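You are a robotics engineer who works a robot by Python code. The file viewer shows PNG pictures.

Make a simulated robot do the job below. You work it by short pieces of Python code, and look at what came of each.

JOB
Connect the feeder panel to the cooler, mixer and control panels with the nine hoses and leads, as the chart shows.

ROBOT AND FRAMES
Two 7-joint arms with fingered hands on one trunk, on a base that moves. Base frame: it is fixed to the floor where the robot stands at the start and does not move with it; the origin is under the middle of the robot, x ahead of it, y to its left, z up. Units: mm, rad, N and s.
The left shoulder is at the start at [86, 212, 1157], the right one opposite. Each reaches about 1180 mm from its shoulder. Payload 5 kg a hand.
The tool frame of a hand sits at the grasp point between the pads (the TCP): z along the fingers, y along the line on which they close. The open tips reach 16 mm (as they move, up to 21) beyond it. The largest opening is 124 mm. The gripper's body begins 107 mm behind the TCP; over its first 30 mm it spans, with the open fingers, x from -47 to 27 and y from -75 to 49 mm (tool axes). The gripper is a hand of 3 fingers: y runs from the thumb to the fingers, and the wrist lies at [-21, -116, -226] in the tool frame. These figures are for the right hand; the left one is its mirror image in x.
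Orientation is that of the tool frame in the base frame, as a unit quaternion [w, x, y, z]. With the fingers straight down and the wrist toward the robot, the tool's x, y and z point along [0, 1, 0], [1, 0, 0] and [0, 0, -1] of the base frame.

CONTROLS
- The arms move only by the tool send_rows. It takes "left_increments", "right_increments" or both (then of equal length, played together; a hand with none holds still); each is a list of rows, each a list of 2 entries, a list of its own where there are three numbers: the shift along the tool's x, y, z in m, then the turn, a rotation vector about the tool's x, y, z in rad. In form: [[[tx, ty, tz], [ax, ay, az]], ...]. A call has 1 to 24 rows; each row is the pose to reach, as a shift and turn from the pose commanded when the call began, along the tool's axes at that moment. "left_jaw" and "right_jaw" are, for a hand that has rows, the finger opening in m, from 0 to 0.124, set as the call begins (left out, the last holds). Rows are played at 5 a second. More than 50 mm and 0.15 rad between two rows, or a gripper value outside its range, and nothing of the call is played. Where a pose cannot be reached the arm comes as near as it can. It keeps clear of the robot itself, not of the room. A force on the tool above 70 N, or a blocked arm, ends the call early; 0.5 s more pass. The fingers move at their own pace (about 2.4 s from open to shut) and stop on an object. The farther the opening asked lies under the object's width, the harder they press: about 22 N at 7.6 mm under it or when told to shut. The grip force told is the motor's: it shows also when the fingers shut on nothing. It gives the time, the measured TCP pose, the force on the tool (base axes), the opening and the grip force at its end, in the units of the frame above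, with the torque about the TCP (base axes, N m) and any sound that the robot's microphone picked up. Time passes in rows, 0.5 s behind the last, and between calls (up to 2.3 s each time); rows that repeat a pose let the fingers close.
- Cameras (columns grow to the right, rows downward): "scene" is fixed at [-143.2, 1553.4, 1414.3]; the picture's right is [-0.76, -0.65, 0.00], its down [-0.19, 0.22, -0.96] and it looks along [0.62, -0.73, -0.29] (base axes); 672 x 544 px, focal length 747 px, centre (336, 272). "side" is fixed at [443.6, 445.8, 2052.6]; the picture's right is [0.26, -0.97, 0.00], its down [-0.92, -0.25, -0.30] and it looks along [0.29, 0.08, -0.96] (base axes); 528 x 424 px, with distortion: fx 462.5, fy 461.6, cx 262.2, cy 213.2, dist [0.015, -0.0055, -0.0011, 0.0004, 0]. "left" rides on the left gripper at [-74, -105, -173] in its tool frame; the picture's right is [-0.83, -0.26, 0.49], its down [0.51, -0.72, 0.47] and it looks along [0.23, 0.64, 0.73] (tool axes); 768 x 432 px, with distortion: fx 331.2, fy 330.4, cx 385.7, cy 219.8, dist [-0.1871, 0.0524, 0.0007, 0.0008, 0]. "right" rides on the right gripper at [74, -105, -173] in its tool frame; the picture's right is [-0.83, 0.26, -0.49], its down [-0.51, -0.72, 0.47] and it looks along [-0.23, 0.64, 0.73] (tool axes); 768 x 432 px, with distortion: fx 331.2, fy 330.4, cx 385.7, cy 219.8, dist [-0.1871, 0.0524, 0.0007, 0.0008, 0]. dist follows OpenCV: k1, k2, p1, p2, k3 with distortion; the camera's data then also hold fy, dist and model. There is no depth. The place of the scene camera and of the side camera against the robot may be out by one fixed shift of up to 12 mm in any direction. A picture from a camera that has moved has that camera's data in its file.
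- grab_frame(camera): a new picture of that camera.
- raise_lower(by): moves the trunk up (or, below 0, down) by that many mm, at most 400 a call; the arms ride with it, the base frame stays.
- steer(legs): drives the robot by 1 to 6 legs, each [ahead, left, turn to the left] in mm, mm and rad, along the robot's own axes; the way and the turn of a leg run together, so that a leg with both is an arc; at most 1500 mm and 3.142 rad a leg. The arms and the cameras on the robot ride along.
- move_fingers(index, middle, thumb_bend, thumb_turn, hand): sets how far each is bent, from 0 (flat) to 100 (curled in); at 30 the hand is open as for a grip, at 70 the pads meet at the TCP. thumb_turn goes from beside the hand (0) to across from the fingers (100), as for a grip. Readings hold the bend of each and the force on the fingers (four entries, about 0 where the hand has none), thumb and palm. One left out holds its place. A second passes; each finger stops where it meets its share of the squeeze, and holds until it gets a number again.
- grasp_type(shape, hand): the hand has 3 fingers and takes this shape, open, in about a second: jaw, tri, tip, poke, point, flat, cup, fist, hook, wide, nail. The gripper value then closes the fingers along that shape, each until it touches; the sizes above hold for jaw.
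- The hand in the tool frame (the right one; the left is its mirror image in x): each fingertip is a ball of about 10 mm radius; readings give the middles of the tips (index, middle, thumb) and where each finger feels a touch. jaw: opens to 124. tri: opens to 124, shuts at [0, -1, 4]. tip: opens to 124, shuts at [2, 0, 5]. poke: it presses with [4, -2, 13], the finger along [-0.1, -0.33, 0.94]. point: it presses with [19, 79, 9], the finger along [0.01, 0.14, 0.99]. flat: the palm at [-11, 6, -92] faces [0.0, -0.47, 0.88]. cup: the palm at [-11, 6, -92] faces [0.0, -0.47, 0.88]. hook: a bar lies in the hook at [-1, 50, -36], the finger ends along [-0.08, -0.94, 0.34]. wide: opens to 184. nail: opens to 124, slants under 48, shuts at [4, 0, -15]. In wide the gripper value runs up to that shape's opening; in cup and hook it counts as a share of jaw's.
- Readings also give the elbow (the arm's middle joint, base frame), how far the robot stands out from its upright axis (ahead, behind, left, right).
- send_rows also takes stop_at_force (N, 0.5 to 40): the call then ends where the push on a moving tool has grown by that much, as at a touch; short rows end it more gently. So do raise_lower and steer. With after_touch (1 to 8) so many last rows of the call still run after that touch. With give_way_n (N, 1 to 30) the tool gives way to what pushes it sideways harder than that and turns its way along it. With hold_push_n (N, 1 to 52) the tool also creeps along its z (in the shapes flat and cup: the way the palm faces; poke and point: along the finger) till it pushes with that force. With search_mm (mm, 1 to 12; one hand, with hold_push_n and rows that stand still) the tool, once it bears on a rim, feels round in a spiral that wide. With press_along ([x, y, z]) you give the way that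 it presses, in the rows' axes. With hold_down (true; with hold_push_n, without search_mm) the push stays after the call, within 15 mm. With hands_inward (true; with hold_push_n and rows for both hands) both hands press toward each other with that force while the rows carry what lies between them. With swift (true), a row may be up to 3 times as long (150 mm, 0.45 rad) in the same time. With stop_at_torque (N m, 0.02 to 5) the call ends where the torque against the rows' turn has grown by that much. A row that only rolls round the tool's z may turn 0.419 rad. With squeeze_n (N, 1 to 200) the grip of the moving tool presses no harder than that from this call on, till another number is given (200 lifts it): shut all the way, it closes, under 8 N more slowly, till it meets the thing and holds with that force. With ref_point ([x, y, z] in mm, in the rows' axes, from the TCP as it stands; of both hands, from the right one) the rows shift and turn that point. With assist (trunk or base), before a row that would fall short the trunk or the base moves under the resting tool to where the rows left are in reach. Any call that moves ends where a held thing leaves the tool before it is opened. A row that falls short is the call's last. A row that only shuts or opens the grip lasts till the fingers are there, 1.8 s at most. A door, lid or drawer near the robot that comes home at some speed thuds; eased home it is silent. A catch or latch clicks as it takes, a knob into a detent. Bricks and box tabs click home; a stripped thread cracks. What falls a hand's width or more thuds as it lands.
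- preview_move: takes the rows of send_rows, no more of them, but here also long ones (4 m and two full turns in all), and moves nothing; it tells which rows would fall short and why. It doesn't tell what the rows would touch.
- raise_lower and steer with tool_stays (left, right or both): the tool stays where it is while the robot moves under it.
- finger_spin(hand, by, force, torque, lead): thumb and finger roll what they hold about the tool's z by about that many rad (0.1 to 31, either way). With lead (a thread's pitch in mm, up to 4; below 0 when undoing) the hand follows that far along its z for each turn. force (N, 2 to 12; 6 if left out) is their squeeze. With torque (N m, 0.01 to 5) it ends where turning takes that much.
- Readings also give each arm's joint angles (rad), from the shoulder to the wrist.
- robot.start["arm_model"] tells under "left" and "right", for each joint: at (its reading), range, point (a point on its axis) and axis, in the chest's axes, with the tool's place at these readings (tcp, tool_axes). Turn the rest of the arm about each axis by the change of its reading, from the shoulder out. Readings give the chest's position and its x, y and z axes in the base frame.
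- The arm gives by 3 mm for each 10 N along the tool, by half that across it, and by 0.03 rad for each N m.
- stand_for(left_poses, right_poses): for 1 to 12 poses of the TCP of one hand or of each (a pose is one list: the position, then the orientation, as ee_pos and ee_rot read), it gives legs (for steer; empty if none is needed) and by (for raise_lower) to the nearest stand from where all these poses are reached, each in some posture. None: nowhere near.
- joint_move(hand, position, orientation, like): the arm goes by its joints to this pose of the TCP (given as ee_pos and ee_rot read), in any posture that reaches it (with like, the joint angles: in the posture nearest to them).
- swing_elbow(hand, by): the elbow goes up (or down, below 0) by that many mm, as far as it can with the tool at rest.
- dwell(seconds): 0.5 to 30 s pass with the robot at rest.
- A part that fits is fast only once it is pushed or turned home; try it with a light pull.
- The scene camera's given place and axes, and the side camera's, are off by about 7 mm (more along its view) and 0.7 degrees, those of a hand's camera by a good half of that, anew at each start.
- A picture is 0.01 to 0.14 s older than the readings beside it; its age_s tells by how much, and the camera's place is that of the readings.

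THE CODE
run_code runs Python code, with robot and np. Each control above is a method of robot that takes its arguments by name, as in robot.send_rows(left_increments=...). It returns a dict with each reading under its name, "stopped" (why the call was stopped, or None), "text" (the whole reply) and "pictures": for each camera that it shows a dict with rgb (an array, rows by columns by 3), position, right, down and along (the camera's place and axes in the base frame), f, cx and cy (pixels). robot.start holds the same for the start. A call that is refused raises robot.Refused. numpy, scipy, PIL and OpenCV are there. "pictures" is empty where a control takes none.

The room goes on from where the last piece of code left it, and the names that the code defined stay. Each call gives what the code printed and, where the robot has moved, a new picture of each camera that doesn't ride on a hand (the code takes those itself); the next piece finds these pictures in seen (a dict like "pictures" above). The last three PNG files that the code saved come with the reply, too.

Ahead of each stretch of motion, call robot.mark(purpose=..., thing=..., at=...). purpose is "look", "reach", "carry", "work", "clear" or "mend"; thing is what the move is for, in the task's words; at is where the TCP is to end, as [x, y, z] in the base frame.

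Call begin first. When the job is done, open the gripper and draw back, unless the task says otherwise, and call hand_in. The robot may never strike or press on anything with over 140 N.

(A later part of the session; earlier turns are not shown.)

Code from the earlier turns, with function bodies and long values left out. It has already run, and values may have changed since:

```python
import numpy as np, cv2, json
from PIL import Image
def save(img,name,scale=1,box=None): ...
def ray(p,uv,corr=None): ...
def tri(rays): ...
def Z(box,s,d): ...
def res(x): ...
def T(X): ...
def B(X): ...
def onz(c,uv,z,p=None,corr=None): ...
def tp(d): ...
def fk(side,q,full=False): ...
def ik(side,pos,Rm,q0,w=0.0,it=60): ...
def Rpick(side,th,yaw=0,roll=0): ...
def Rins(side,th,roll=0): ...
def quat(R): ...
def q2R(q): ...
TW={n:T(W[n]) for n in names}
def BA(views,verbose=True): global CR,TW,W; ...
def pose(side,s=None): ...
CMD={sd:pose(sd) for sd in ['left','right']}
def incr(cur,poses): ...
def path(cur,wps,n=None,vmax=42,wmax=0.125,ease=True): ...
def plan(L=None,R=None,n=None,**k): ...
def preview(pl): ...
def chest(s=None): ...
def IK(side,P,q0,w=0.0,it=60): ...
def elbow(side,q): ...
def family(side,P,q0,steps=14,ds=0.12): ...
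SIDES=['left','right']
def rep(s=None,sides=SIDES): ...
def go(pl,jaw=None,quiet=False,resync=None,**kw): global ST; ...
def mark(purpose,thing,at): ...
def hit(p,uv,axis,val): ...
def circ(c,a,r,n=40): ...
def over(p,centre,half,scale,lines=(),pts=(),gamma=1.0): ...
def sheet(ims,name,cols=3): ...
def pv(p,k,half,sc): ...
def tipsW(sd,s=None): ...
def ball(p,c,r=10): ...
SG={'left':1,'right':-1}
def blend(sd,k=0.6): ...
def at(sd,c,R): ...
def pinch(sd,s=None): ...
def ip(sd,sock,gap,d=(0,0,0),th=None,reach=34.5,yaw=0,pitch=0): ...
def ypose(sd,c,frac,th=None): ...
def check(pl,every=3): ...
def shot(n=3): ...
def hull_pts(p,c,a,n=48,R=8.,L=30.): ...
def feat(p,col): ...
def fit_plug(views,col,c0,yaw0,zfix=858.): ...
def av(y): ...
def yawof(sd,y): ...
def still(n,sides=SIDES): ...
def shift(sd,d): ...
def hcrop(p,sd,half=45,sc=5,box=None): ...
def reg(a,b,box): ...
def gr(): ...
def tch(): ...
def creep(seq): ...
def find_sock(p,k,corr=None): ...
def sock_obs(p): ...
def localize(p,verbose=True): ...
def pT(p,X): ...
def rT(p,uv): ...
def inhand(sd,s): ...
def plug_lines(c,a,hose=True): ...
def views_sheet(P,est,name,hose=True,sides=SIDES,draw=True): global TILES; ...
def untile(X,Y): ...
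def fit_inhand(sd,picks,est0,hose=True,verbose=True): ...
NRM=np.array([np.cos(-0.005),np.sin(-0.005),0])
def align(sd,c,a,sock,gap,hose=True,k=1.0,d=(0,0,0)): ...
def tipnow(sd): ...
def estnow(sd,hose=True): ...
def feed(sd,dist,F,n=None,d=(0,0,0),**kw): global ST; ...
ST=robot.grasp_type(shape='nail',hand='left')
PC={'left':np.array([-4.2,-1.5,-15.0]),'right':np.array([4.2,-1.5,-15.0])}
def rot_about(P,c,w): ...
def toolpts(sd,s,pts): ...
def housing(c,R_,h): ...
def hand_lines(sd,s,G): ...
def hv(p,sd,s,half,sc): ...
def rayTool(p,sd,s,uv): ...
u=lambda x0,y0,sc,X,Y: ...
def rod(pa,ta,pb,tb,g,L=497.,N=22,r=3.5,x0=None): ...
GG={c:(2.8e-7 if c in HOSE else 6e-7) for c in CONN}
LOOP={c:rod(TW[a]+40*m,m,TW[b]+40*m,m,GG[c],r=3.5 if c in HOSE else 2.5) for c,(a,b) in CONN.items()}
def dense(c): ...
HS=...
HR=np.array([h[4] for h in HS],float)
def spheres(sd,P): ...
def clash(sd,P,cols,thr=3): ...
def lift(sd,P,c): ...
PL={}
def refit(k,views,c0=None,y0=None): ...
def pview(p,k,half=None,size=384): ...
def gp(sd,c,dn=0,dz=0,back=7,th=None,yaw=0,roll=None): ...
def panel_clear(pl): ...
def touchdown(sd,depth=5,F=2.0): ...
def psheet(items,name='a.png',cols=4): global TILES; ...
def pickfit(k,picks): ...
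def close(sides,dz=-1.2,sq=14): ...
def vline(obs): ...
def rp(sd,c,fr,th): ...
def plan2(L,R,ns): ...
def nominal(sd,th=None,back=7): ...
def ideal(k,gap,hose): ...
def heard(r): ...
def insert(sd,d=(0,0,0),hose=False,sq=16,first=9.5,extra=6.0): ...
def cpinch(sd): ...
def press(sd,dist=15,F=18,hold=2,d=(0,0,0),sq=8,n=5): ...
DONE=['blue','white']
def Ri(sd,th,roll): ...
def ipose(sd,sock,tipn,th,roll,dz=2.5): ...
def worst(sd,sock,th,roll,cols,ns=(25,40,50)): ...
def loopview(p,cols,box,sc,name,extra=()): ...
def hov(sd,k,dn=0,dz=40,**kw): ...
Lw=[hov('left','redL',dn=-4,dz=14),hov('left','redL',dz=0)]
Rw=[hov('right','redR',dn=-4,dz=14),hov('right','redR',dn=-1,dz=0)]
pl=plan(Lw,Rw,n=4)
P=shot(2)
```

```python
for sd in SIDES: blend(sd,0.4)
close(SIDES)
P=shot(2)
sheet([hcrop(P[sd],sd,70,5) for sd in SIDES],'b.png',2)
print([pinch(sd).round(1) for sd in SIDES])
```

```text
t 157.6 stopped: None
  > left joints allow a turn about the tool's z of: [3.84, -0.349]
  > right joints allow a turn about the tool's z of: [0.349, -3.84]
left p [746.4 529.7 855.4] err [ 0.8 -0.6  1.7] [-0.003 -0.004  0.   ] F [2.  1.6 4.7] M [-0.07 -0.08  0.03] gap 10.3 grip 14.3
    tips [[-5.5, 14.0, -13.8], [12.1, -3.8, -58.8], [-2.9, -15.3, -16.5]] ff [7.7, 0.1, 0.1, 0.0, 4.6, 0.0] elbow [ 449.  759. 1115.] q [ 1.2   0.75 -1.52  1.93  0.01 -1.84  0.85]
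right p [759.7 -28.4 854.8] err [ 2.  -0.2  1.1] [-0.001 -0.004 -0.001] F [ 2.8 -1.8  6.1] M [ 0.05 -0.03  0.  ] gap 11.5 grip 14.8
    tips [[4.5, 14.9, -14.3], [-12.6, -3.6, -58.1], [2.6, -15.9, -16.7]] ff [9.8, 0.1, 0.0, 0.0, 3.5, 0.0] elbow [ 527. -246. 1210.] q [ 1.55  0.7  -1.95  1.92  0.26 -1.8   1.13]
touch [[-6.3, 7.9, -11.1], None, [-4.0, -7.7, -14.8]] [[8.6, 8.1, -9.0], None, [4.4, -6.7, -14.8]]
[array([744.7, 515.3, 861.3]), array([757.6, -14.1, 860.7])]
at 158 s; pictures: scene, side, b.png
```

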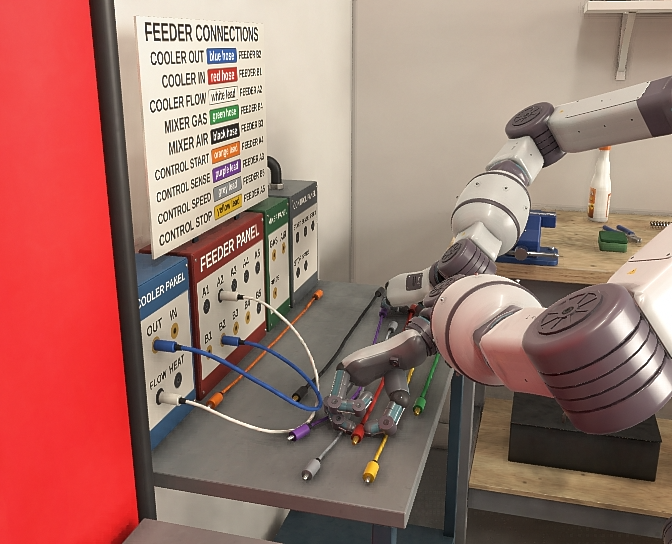

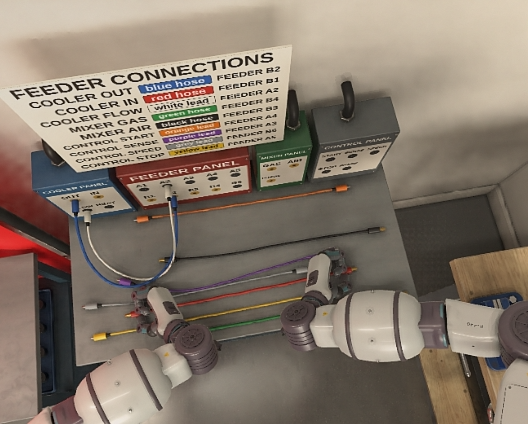

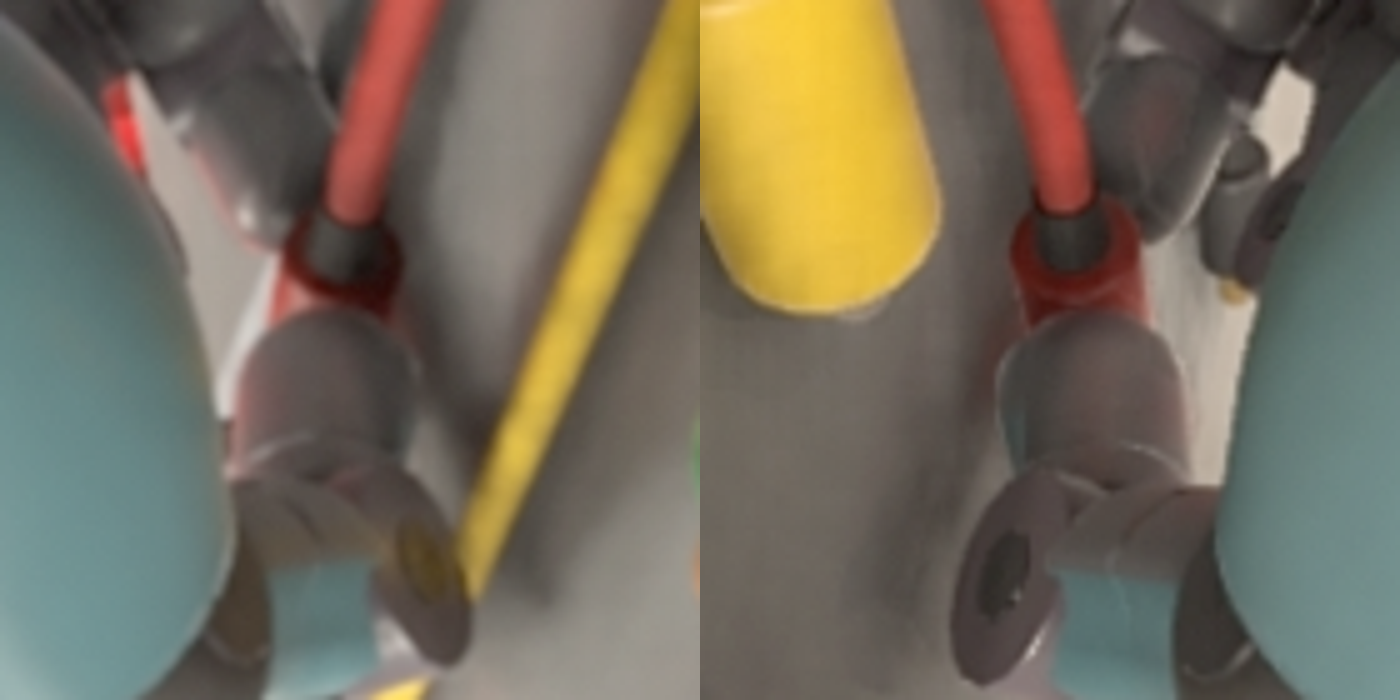

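```python
def hh(PLp,PRp):
    A=spheres('left',PLp); Bq=spheres('right',PRp); d=np.linalg.norm(A[:,None]-Bq[None],axis=2)-HR[:,None]-HR[None]; i,j=np.unravel_index(d.argmin(),d.shape)
    return round(d[i,j]),HS[i][0],HS[j][0]
def cpose(sd,c,frac,th=52,roll=1):
    return at(sd,c,Rpick(sd,np.radians(th),-SG[sd]*frac*np.pi/2,np.radians(roll)))
def plugof(sd,P,th=52,back=7):
    t=np.radians(th); p,R=P; a=R@np.array([SG[sd]*np.cos(t),0,np.sin(t)]); dn=R@np.array([-SG[sd]*np.sin(t),0,np.cos(t)])
    return p+R@PC[sd]+a*back+dn*2.5,a
def cable(PLp,PRp,g,th=(52,52),x0=None):
    (c1,a1),(c2,a2)=plugof('left',PLp,th[0]),plugof('right',PRp,th[1]); return rod(c1-25*a1,-a1,c2-25*a2,-a2,g,x0=x0)
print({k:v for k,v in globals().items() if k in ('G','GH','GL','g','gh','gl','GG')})
for rr in (-14,-20,-26): print(rr,hh(ipose('left','IN',60,52,-14),ipose('right','B1',60,52,rr)),hh(ipose('left','IN',28,52,-14),ipose('right','B1',60,52,rr)),worst('right','B1',52,rr,DONE,ns=(26,40,50,60,70)))
for g in (3e-7,6e-7,1e-6,2e-6):
    X=rod(TW['OUT']-40*NRM,-NRM,TW['B2']-40*NRM,-NRM,g); Y=rod(TW['FLOW']-40*NRM,-NRM,TW['A2']-40*NRM,-NRM,g,r=2.5); print(g,np.abs(X-LOOP['blue']).max().round(),np.abs(Y-LOOP['white']).max().round())
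```

```text
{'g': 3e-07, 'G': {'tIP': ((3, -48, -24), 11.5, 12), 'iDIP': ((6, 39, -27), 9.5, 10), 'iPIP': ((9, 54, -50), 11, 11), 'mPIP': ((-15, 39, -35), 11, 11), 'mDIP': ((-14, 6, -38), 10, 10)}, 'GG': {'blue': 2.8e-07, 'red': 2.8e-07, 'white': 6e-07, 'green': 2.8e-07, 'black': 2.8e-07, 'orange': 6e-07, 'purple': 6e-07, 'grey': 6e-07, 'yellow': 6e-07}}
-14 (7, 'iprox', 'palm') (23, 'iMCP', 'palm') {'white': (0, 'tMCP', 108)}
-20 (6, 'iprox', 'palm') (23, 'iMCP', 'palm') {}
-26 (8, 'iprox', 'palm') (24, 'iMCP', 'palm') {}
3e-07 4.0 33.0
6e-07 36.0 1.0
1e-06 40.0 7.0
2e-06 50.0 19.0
at 158 s; pictures: none, as the robot has not moved
```

```python
def simcarry(pl,col,th=(52,52),every=2):
    X=None
    for i in range(0,len(pl['left']),1):
        X=cable(pl['left'][i],pl['right'][i],GG[col],th,x0=X)
        if i%every==0 or i==len(pl['left'])-1:
            j=X[:,2].argmin(); near={c:round(np.linalg.norm(X[:,None]-dense(c)[0][None],axis=2).min()) for c in DONE}
            print(i,'low',X[j].round(),'nmin',X[:,0].min().round(),'len',np.linalg.norm(np.diff(X,axis=0),axis=1).sum().round(),{c:v for c,v in near.items() if v<25},hh(pl['left'][i],pl['right'][i])[0])
Lw=[cpose('left',[735,510,905],0.08),cpose('left',[760,540,990],0.45),cpose('left',[840,560,1045],0.8,roll=-4),cpose('left',[925,555,1025],0.98,roll=-12),ipose('left','IN',60,52,-14)]
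Rw=[cpose('right',[750,-6,905],0.08),cpose('right',[770,76,990],0.45),cpose('right',[850,228,1060],0.8),cpose('right',[915,355,1078],0.98),cpose('right',[940,388,1075],1.0)]
pl=plan2(Lw,Rw,[3,5,5,4,3]); check(pl); panel_clear(pl); simcarry(pl,'red')
```

```text
left max step 24.3 0.135
right max step 42.4 0.139
rows 20 min hand-hand 126 {'left': ([449.0, 832.0, 1335.0], [1.89, 0.97, -1.97, 1.59, 1.67, -0.31, -1.46]), 'right': ([617.0, -99.0, 1394.0], [2.01, 0.35, -2.03, 1.63, 0.46, -0.41, 0.33])}
{'left': {'panel': 47.4, 'table': 14.8, 'post': 122, 'blue': (0, 'iPIP', 209)}, 'right': {'panel': 66.0, 'table': 14.8, 'post': 292}}
0 low [715. 249. 853.] nmin 715.0 len 496.0 {} 109
2 low [714. 251. 853.] nmin 713.0 len 496.0 {} 123
4 low [693. 266. 879.] nmin 693.0 len 497.0 {} 164
6 low [670. 293. 919.] nmin 670.0 len 497.0 {} 233
8 low [659. 321. 950.] nmin 659.0 len 497.0 {} 267
10 low [662. 355. 975.] nmin 662.0 len 497.0 {} 230
12 low [677. 411. 987.] nmin 676.0 len 497.0 {} 185
14 low [700. 443. 981.] nmin 698.0 len 497.0 {} 120
16 low [735. 488. 970.] nmin 723.0 len 497.0 {} 64
18 low [755. 498. 958.] nmin 741.0 len 497.0 {} 42
19 low [763. 499. 952.] nmin 748.0 len 497.0 {} 39
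at 158 s; pictures: none, as the robot has not moved
```

```python
Lw[0]=cpose('left',[736,512,918],0.03); Rw[0]=cpose('right',[750,-10,918],0.03)
Lw[1]=cpose('left',[760,540,1000],0.45); Rw[1]=cpose('right',[770,76,1000],0.45)
pl=plan2(Lw,Rw,[3,6,5,4,3])
mark('carry','red hose to COOLER IN',Lw[-1][0])
r=go(pl); tch()
P=shot(3)
for c in P: localize(P[c])
est={sd:nominal(sd) for sd in SIDES}
views_sheet(P,est,'v.png',hose=True,sides=['left'])
```

```text
left max step 24.3 0.137
right max step 42.4 0.142
t 162.6 stopped: None
  > left joints allow a turn about the tool's z of: [1.745, -0.175]
  > right joints allow a turn about the tool's z of: [4.014, -0.349]
left p [973.3 552.8 997.1] err [ 0.3  0.3 -1. ] [-0.005 -0.004  0.   ] F [-0.3  0.  -0.9] M [-0.02 -0.04  0.  ] gap 7.0 grip 6.7
    tips [[-6.6, 12.7, -14.8], [11.8, -2.5, -71.5], [-3.6, -15.9, -15.6]] ff [6.7, 0.0, 0.0, 0.0, 6.1, 0.1] elbow [ 445.  832. 1323.] q [ 1.85  0.97 -1.91  1.59  1.64 -0.33 -1.45]
right p [ 956.9  388.9 1067.9] err [ 2.5 -0.7 -1.2] [-0.001 -0.002  0.   ] F [-0.2  0.1 -0.1] M [-0.05  0.    0.03] gap 8.3 grip 6.3
    tips [[5.7, 14.5, -13.7], [-12.6, -3.0, -70.8], [3.0, -15.5, -15.8]] ff [5.7, 0.0, 0.0, 0.0, 5.5, 0.0] elbow [ 617. -104. 1387.] q [ 2.    0.36 -2.02  1.62  0.48 -0.42  0.3 ]
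touch [[-5.1, 6.2, -13.0], None, [-4.7, -8.8, -13.3]] [[5.4, 7.4, -13.9], None, [5.4, -8.6, -13.9]]
scene ['IN', 'HEAT', 'A1', 'A3'] shift [-0.  -0.1  0. ] [-0.  0.  0.] res 0.19
side ['IN', 'HEAT', 'A1', 'A3', 'A4', 'A5', 'B3', 'B4', 'B5', 'GAS', 'AIR', 'PURGE', 'START', 'SENSE', 'SPEED', 'STOP', 'SPARE'] shift [-0.  -0.   0.1] [-0. -0.  0.] res 0.23
left ['HEAT', 'A5', 'B1', 'B3', 'B4', 'GAS', 'AIR', 'PURGE', 'STOP', 'SPARE'] shift [ 0.1 -0.4 -0.6] [0.001 0.    0.   ] res 0.13
right ['IN', 'A1', 'A3', 'B3'] shift [ 1.3  0.9 -0.8] [-0.002 -0.     0.002] res 0.13
at 163 s; pictures: scene, side, v.png
```

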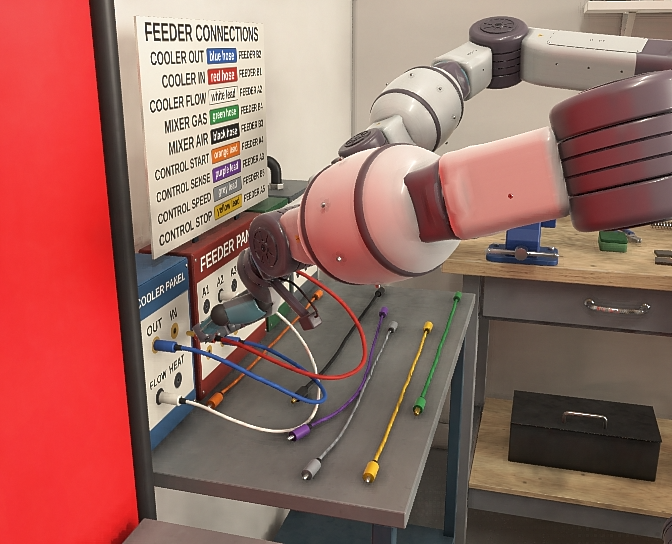

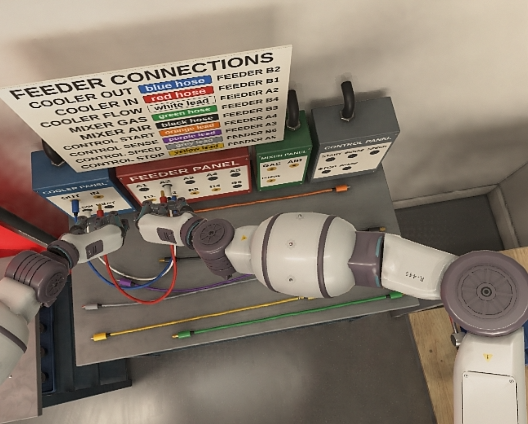

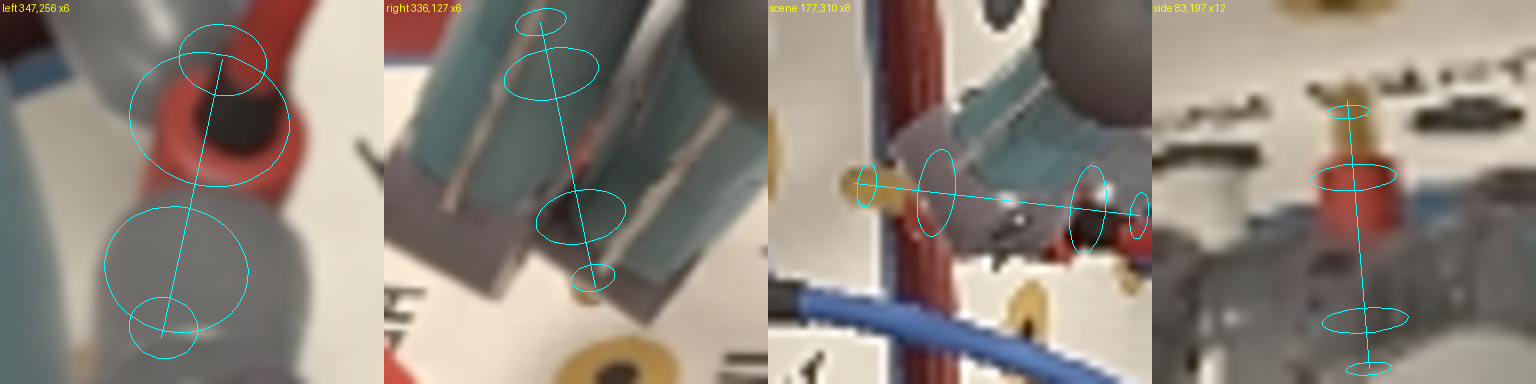

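```python
c,a=fit_inhand('left',[('rear',232,141),('sr',250,86),('tip',588,298),('tip',845,184),('sr',1122,232),('tip',1352,86),('front',1358,163)],est['left'],True)
print(TW['IN'], est['left'])
views_sheet(P,{'left':(c,a)},'v.png',hose=True,sides=['left'])
```

```text
left c [968.6 554.1 999. ] yaw,pitch [-3.1  1.6] tip [999.9 552.4 999.9] res [ 0.  -0.6  0.1 -0.3  1.   1.6 -0.3  0.5 -0.5 -0.6  0.3  0.9 -0.9  1.2]
[1018.598  552.805 1001.809] (array([ 965.838,  553.439, 1000.754]), array([1.   , 0.   , 0.004]))
at 163 s; pictures: v.png
```

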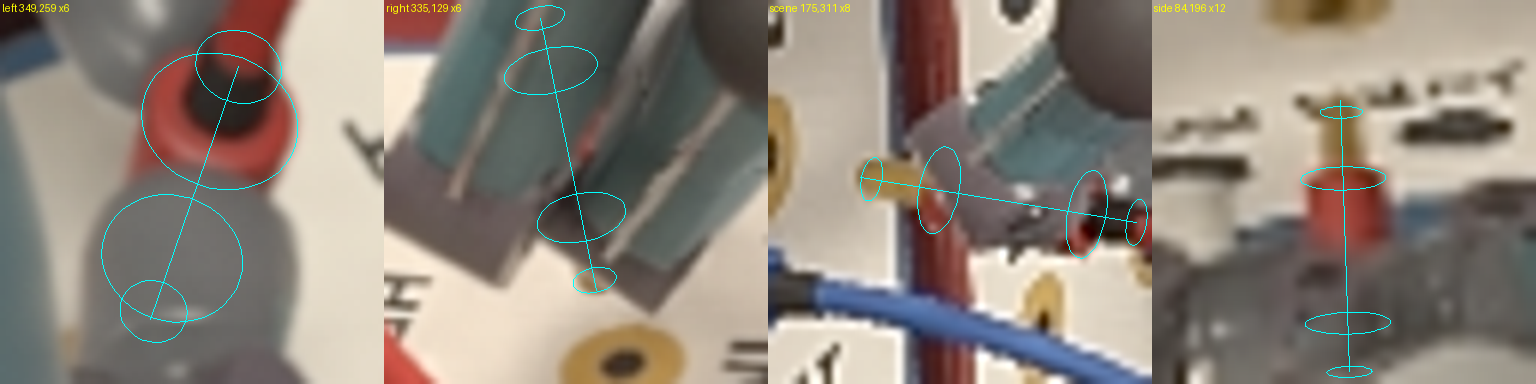

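```python
def enter(sd,c,a,sock,hose,k=0.75,d=(0,0,0),depth=None,F=4,sq=16,other=None):
    depth=depth or (6.5 if hose else 4.0)
    gaps=[9,4,1,-depth/2,-depth]
    ps=[align(sd,c,a,sock,g_,hose,k,d) for g_ in gaps]; p0=pose(sd)[0]; c0=CMD[sd][0]
    pl={sd:ps}
    r=go(pl,stop_at_force=F,resync=False,squeeze_n=sq)
    if r['stopped']:
        s=(pose(sd)[0]-p0)@NRM; CMD[sd]=(ps[-1][0]+NRM*(s-(ps[-1][0]-c0)@NRM),ps[-1][1]); print('STOPPED, planned',((ps[-1][0]-c0)@NRM).round(1),'went',s.round(1))
    print('touch',ST.get(sd+'_touch'))
    return not r['stopped']
mark('work','red hose plug into COOLER IN',CMD['left'][0]+NRM*35)
ok=enter('left',c,a,'IN',True)
if ok:
    r=feed('left',16,17,n=4); print(heard(r))
P=shot(2)
for c_ in P: localize(P[c_],False)
views_sheet(P,{'left':ideal('IN',-16.3,True)},'v.png',hose=True,sides=['left'])
```

```text
t 164.2 stopped: stopped in row 4 (left hand): the held thing left the tool; the commanded pose is now the measured one
  > left joints allow a turn about the tool's z of: [1.745, -0.175]
  > stopped in row 4 (left hand): the held thing left the tool; the commanded pose is now the measured one
left p [ 988.   551.3 1001. ] err [-10.2  -0.5   0.4] [ 0.    -0.003  0.   ] F [-0.6 -0.5  0.1] M [-0.02 -0.02 -0.02] gap 0.2 grip 4.2
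    tips [[-6.2, 8.2, -13.5], [12.2, -5.2, -57.3], [-3.6, -9.4, -16.7]] ff [0.0, 0.1, 0.0, 0.0, 0.0, 0.0] elbow [ 457.  824. 1325.] q [ 1.86  0.94 -1.91  1.55  1.62 -0.35 -1.38]
STOPPED, planned 25.2 went 14.7
touch None
at 164 s; pictures: scene, side, v.png
```

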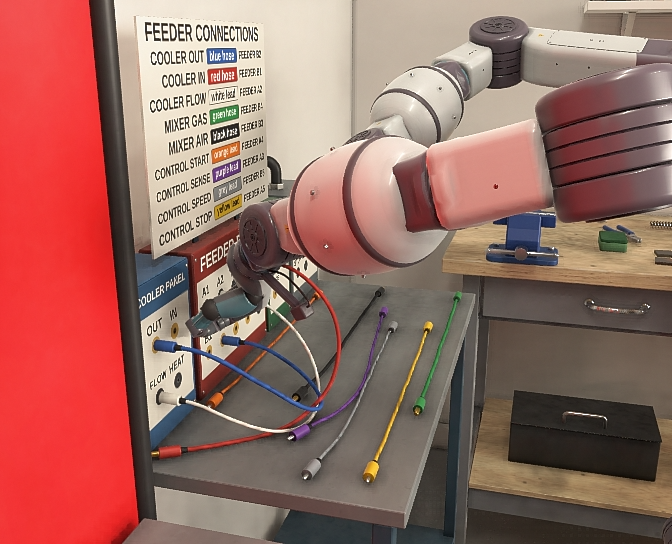

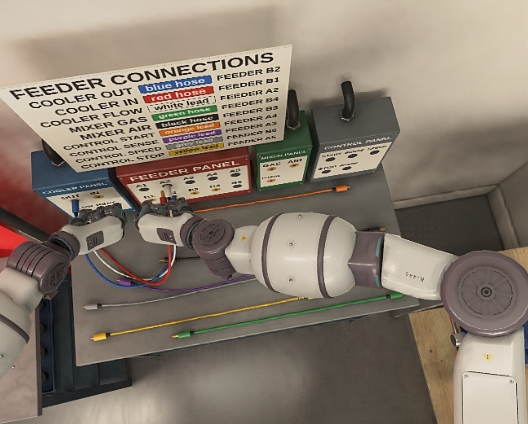

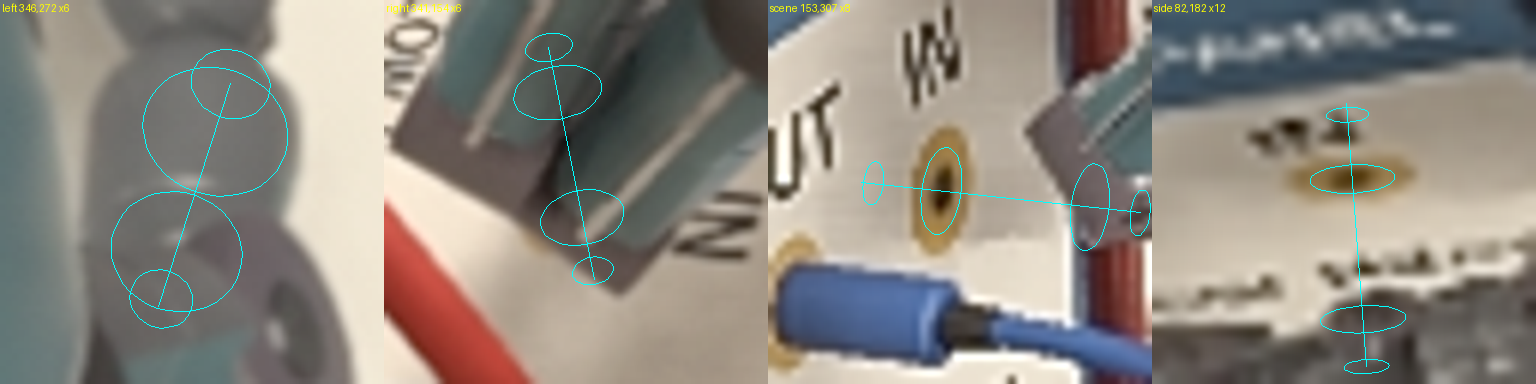

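```python
CMD['left']=pose('left')
P=shot(3)
for c_ in P: localize(P[c_],False)
loopview(P['side'],[],(30,170,250,360),5,'a.png')
loopview(P['scene'],[],(130,280,400,510),5,'b.png')
sheet([Image.fromarray(P['left']['rgb']),Image.fromarray(P['right']['rgb'])],'c.png',2)
rep()
```

```text
t 164.2 stopped: stopped in row 4 (left hand): the held thing left the tool; the commanded pose is now the measured one
  > left joints allow a turn about the tool's z of: [1.745, -0.175]
  > stopped in row 4 (left hand): the held thing left the tool; the commanded pose is now the measured one
left p [ 988.   551.3 1001. ] err [0. 0. 0.] [0. 0. 0.] F [-0.6 -0.5  0.1] M [-0.02 -0.02 -0.02] gap 0.2 grip 4.2
    tips [[-6.2, 8.2, -13.5], [12.2, -5.2, -57.3], [-3.6, -9.4, -16.7]] ff [0.0, 0.1, 0.0, 0.0, 0.0, 0.0] elbow [ 457.  824. 1325.] q [ 1.86  0.94 -1.91  1.55  1.62 -0.35 -1.38]
right p [ 955.3  389.6 1068. ] err [ 0.9 -0.  -1.1] [-0.002  0.002 -0.001] F [-0.1 -1.2 -0.2] M [-0.02  0.01  0.03] gap 8.3 grip 6.1
    tips [[5.7, 14.5, -13.7], [-12.6, -3.0, -70.8], [3.0, -15.5, -15.8]] ff [5.7, 0.0, 0.0, 0.0, 5.5, 0.0] elbow [ 617. -104. 1387.] q [ 2.    0.36 -2.02  1.62  0.48 -0.42  0.3 ]
at 164 s; pictures: a.png, b.png, c.png
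```

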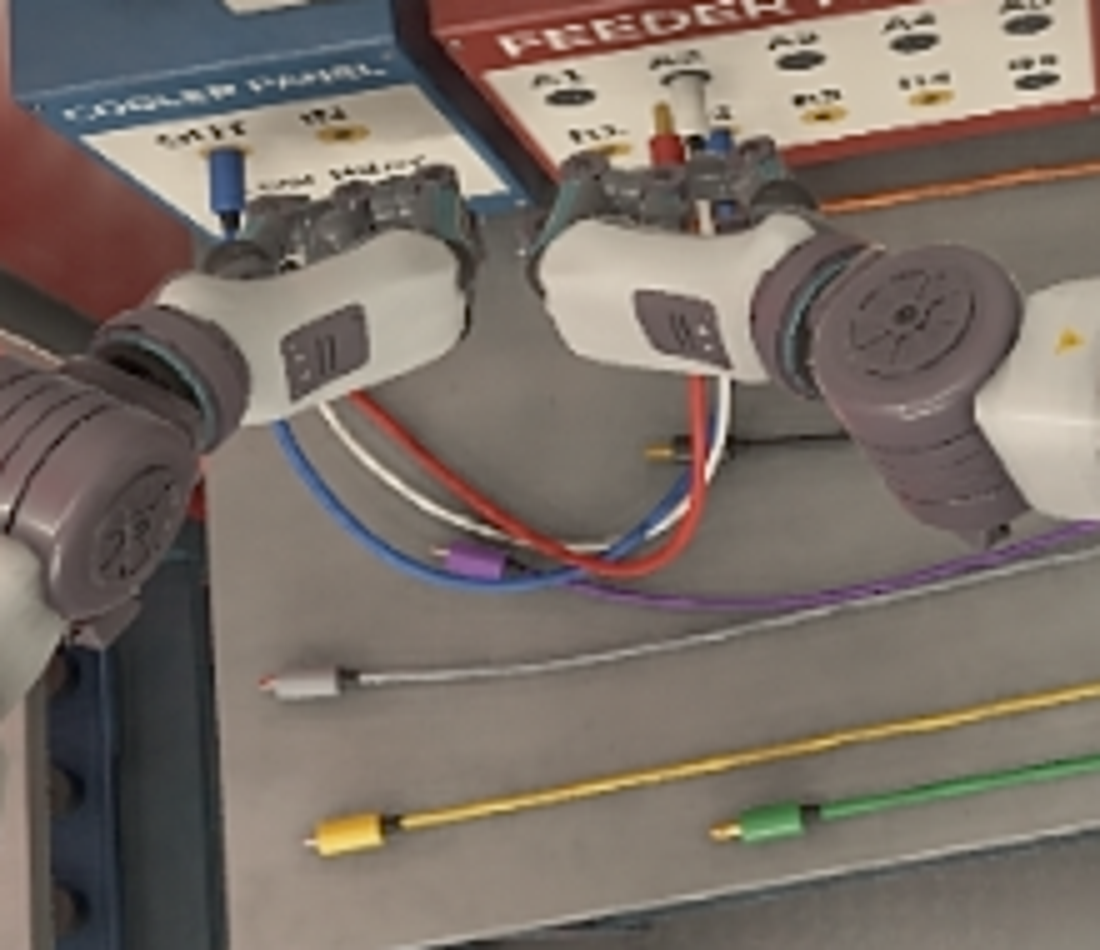

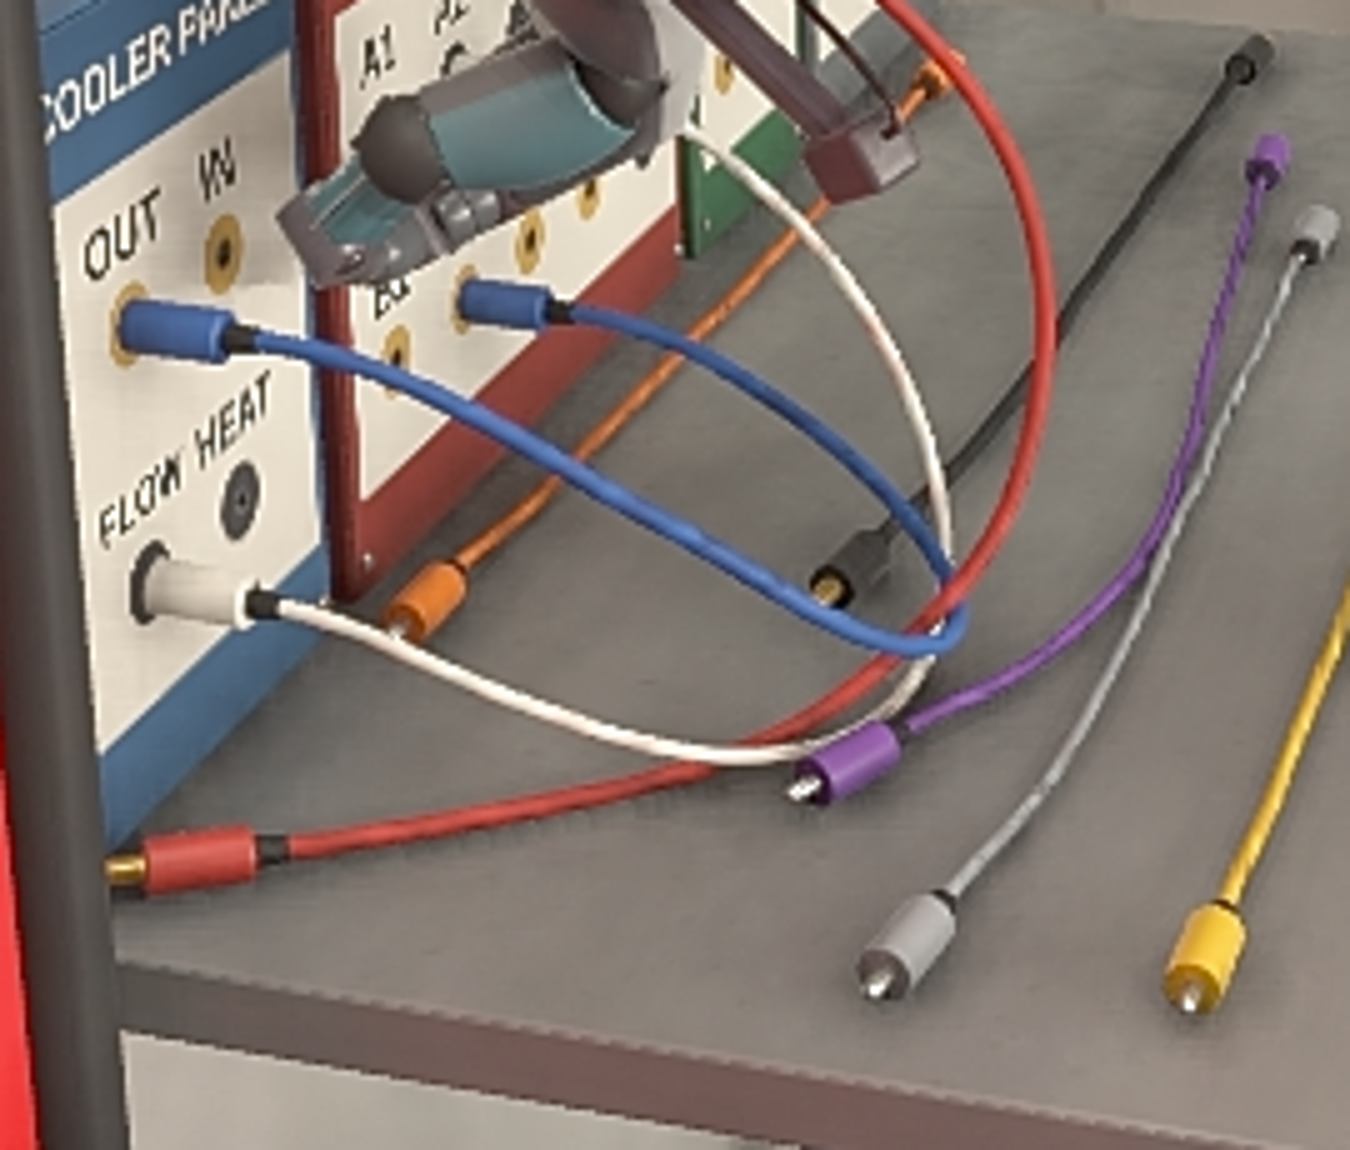

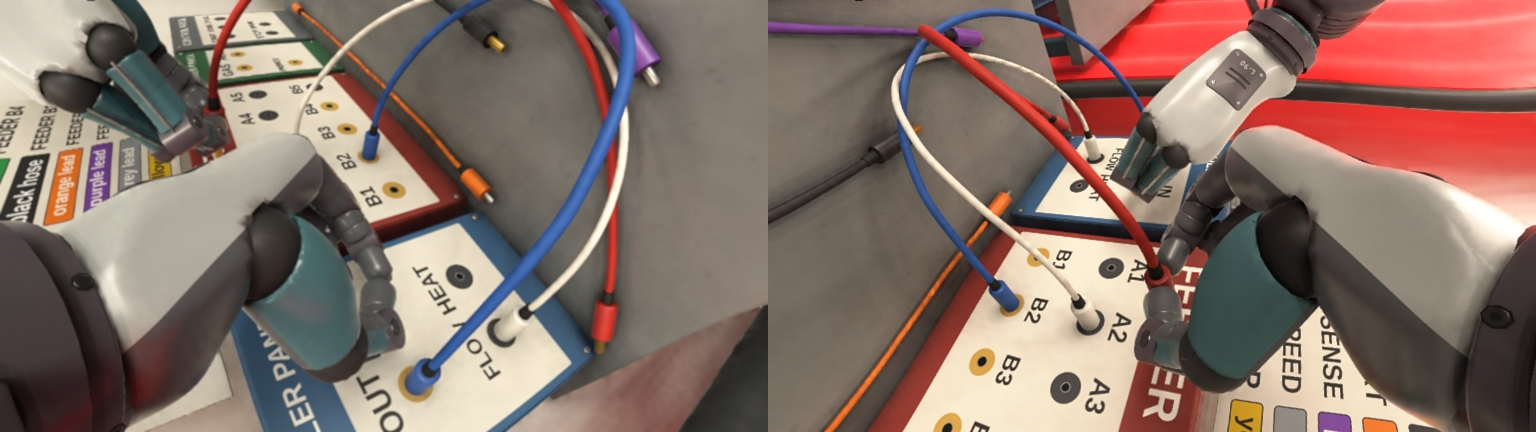

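```python
am=robot.start['arm_model']; print([j['range'] for j in am['left']['joints']] if 'joints' in am['left'] else am['left'])
def ikseq(sd,Ps,q=None):
    q=np.array(ST[sd+'_joint angles']) if q is None else q; cur=CMD[sd]; worst_=0
    for P_ in path(cur,Ps,None if False else 25):
        q,e=IK(sd,P_,q,0,15); worst_=max(worst_,e)
    return q,worst_,e
for th in (15,25,35):
    print('TH',th)
    for sd,sock,roll,cols in (('left','IN',-12,['blue','white']),('right','B1',-20,['blue','white']),('left','B5',0,[]),('right','SPEED',0,[]),('left','A5',0,['grey']),('right','STOP',0,['grey']),('left','B3',-12,['blue','white','yellow','grey']),('left','B4',-10,['black','grey','yellow']),('right','GAS',-10,['black']),('left','A4',-10,['purple','yellow'])):
        P_=ipose(sd,sock,26,th,roll); q,w,e=ikseq(sd,[P_]); S=spheres(sd,P_); low=S[:,2]-HR<1100
        print(' ',sd,sock,'e',round(w,3),round(e,3),q.round(1),'panel',round((1016-S[low,0]-HR[low]).min()),'chart',round((1034-S[:,0]-HR).min()),worst(sd,sock,th,roll,cols,ns=(26,34,42,50)))
```

```text
{'at': [0.38013, 1.45019, 1.24425, 2.13733, 1.72578, -1.95669, 0.48991], 'range': [[-1.15192, 2.96706], [-0.40143, 2.56563], [-2.56563, 2.56563], [0.03491, 2.51327], [-2.86234, 2.86234], [-2.00713, 2.00713], [-3.00197, 3.00197]], 'point': [[20.0, 127.9, 0.0], [20.0, 211.7, 0.0], [26.4, 354.2, -16.0], [39.5, 690.7, -17.8], [30.4, 661.3, 124.7], [10.3, 530.2, 394.1], [61.8, 530.2, 374.9]], 'axis': [[0.0, -1.0, 0.0], [0.9286, 0.0, 0.371], [-0.0446, -0.9927, 0.1117], [0.9977, -0.0386, 0.0557], [0.067, 0.4366, -0.8971], [-0.1642, -0.8821, -0.4416], [-0.937, -0.0004, 0.3493]], 'slides': [False, False, False, False, False, False, False], 'tcp': [229.2, 509.0, 266.3], 'tool_axes': [[-0.0002, 1.0, 0.0007], [0.8429, -0.0002, 0.5381], [0.5381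, 0.0007, -0.8429]]}
TH 15
  left IN e 0.0 0.0 [ 1.8  0.7 -1.8  1.   2.1 -1.  -1.5] panel -2 chart 10 {'blue': (-3, 'tIP', 21)}
  right B1 e 0.481 0.0 [ 1.9 -0.3 -2.5  0.5 -0.5  0.8  2. ] panel -8 chart 10 {}
  left B5 e 0.0 0.0 [ 1.7  0.3 -1.7  1.   2.1 -0.8 -1.3] panel -7 chart 11 {}
  right SPEED e 0.129 0.0 [ 2.1  0.6 -2.6  0.9 -0.   1.   1.1] panel 1 chart 13 {}
  left A5 e 0.0 0.0 [ 1.8  0.4 -1.8  1.1  2.1 -0.8 -1.2] panel 0 chart 11 {}
  right STOP e 0.101 0.0 [ 2.   0.5 -2.6  1.   0.1  0.8  1.1] panel -5 chart 13 {}
  left B3 e 0.0 0.0 [ 1.8  0.4 -1.9  1.1  2.  -0.8 -1.2] panel -7 chart 11 {'blue': (-3, 'tIP', 22)}
  left B4 e 0.0 0.0 [ 1.8  0.3 -1.8  1.   2.  -0.8 -1.2] panel -7 chart 11 {'black': (-1, 'tIP', 22), 'grey': (2, 'iDIP', 23), 'yellow': (12, 'mMCP', 23)}
  right GAS e 0.266 0.0 [ 2.2  0.3 -2.6  1.2 -0.2  0.6  1.5] panel 0 chart 12 {'black': (-1, 'tIP', 23)}
  left A4 e 0.0 0.0 [ 1.9  0.4 -1.8  1.1  2.  -0.9 -1.1] panel 0 chart 11 {'purple': (-1, 'tIP', 22), 'yellow': (2, 'iDIP', 23)}
TH 25
  left IN e 0.0 0.0 [ 1.8  0.8 -1.8  1.2  2.  -0.8 -1.5] panel 2 chart 20 {}
  right B1 e 0.555 0.0 [ 2.  -0.2 -2.5  0.8 -0.7  0.5  2.1] panel 3 chart 21 {}
  left B5 e 0.0 0.0 [ 1.7  0.4 -1.8  1.2  1.9 -0.6 -1.2] panel 4 chart 22 {}
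  right SPEED e 0.098 0.0 [ 2.1  0.7 -2.6  1.1  0.   0.8  0.9] panel 6 chart 24 {}
  left A5 e 0.0 0.0 [ 1.8  0.4 -1.8  1.2  1.9 -0.6 -1.1] panel 4 chart 22 {}
  right STOP e 0.063 0.0 [ 2.   0.6 -2.6  1.2  0.2  0.6  0.8] panel 5 chart 23 {}
  left B3 e 0.0 0.0 [ 1.8  0.5 -1.9  1.2  1.8 -0.6 -1.1] panel 4 chart 22 {}
  left B4 e 0.0 0.0 [ 1.8  0.4 -1.9  1.2  1.8 -0.6 -1.1] panel 4 chart 22 {'black': (-2, 'tIP', 22), 'grey': (2, 'iDIP', 23), 'yellow': (11, 'mMCP', 65)}
  right GAS e 0.265 0.001 [ 2.2  0.4 -2.6  1.3 -0.3  0.4  1.4] panel 5 chart 23 {'black': (-2, 'tIP', 23)}
  left A4 e 0.0 0.0 [ 1.9  0.4 -1.9  1.3  1.8 -0.7 -1. ] panel 4 chart 22 {'purple': (-2, 'tIP', 22), 'yellow': (2, 'iDIP', 23)}
TH 35
  left IN e 0.0 0.0 [ 1.8  0.8 -1.8  1.3  1.9 -0.7 -1.5] panel 7 chart 25 {}
  right B1 e 0.005 0.0 [ 2.  -0.1 -2.4  1.   1.8 -0.4 -0.7] panel 8 chart 26 {}
  left B5 e 0.0 0.0 [ 1.7  0.4 -1.9  1.3  1.7 -0.4 -1. ] panel 9 chart 27 {}
  right SPEED e 0.053 0.0 [ 2.2  0.8 -2.6  1.2  0.1  0.6  0.7] panel 11 chart 29 {}
  left A5 e 0.0 0.0 [ 1.8  0.5 -1.8  1.4  1.7 -0.4 -0.9] panel 9 chart 27 {}
  right STOP e 0.016 0.003 [ 2.1  0.6 -2.6  1.3  0.4  0.4  0.5] panel 10 chart 28 {}
  left B3 e 0.0 0.0 [ 1.8  0.5 -1.9  1.3  1.6 -0.5 -1. ] panel 8 chart 26 {}
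  left B4 e 0.0 0.0 [ 1.8  0.5 -1.9  1.3  1.5 -0.5 -0.9] panel 9 chart 27 {'black': (-2, 'tIP', 22), 'grey': (1, 'iDIP', 23), 'yellow': (13, 'mMCP', 79)}
  right GAS e 0.258 0.124 [ 2.3  0.4 -2.6  1.4 -0.1  0.2  1.2] panel 9 chart 27 {'black': (-2, 'tIP', 23)}
  left A4 e 0.0 0.0 [ 1.9  0.5 -1.9  1.4  1.6 -0.5 -0.9] panel 9 chart 27 {'purple': (-2, 'tIP', 22), 'yellow': (1, 'iDIP', 23)}
at 164 s; pictures: none, as the robot has not moved
```

```python
Rw=[cpose('right',[900,390,1160],0.95,th=67),cpose('right',[845,400,1290],0.8,th=90),cpose('right',[800,415,1425],0.7,th=106)]
Lw=[cpose('left',[900,590,1050],0.97,roll=-8),cpose('left',[810,650,1060],0.8,th=40),cpose('left',[750,660,1020],0.55,th=30)]
pl=plan2(Lw,Rw,[7,8,9]); check(pl); panel_clear(pl); print([hh(a_,b_)[0] for a_,b_ in zip(pl['left'],pl['right'])])
```

```text
left max step 15.7 0.059
right max step 19.4 0.065
rows 24 min hand-hand 126 {'left': ([249.0, 924.0, 1330.0], [1.9, 1.43, -1.91, 2.07, 0.94, -0.58, -0.08]), 'right': ([602.0, -14.0, 1515.0], [2.25, 0.18, -1.82, 2.01, 0.07, -1.63, 0.15])}
{'left': {'panel': 42.9, 'table': 148.7, 'post': 113}, 'right': {'panel': 71.4, 'table': 226.2, 'post': 293}}
[40, 45, 51, 58, 66, 76, 86, 98, 111, 124, 136, 147, 158, 167, 175, 184, 194, 205, 216, 224, 225, 221, 218, 216]
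at 164 s; pictures: none, as the robot has not moved
```

```python
mark('mend','red hose',Rw[-1][0])
r=go(pl,jaw={'left':26}); tch()
P=shot(2)
loopview(P['side'],[],(30,170,250,360),5,'a.png')
save(P['scene']['rgb'],'b.png',2)
sheet([Image.fromarray(P['left']['rgb']),Image.fromarray(P['right']['rgb'])],'c.png',2)
```

```text
t 169.6 stopped: None
  > left joints allow a turn about the tool's z of: [3.491, -2.618]
  > right joints allow a turn about the tool's z of: [2.967, -2.443]
left p [ 760.3  666.  1008.7] err [ 0.7  0.1 -0.4] [-0.002 -0.001  0.   ] F [-0.5  0.3 -0.8] M [-0.01 -0.05  0.  ] gap 25.9 grip 0.1
    tips [[-5.0, 22.6, -13.6], [12.2, -5.2, -57.3], [-2.6, -23.5, -16.2]] ff [0.1, 0.0, 0.0, 0.0, 0.0, 0.0] elbow [ 249.  925. 1330.] q [ 1.88  1.43 -1.9   2.07  0.94 -0.58 -0.08]
right p [ 813.7  411.8 1433.3] err [1.3 1.6 0.1] [-0.002  0.003  0.001] F [-0.2  0.3 -1.7] M [0.01 0.03 0.  ] gap 6.3 grip 13.9
    tips [[6.4, 13.3, -13.5], [-12.6, -3.0, -70.8], [3.0, -15.5, -15.8]] ff [10.9, 0.0, 0.0, 0.1, 10.8, 0.1] elbow [ 599.  -16. 1522.] q [ 2.26  0.18 -1.83  2.    0.08 -1.62  0.16]
touch None [[0.4, 6.6, -6.1], None, [-0.8, -8.9, -6.0]]
at 170 s; pictures: scene, side, a.png, b.png, c.png
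```

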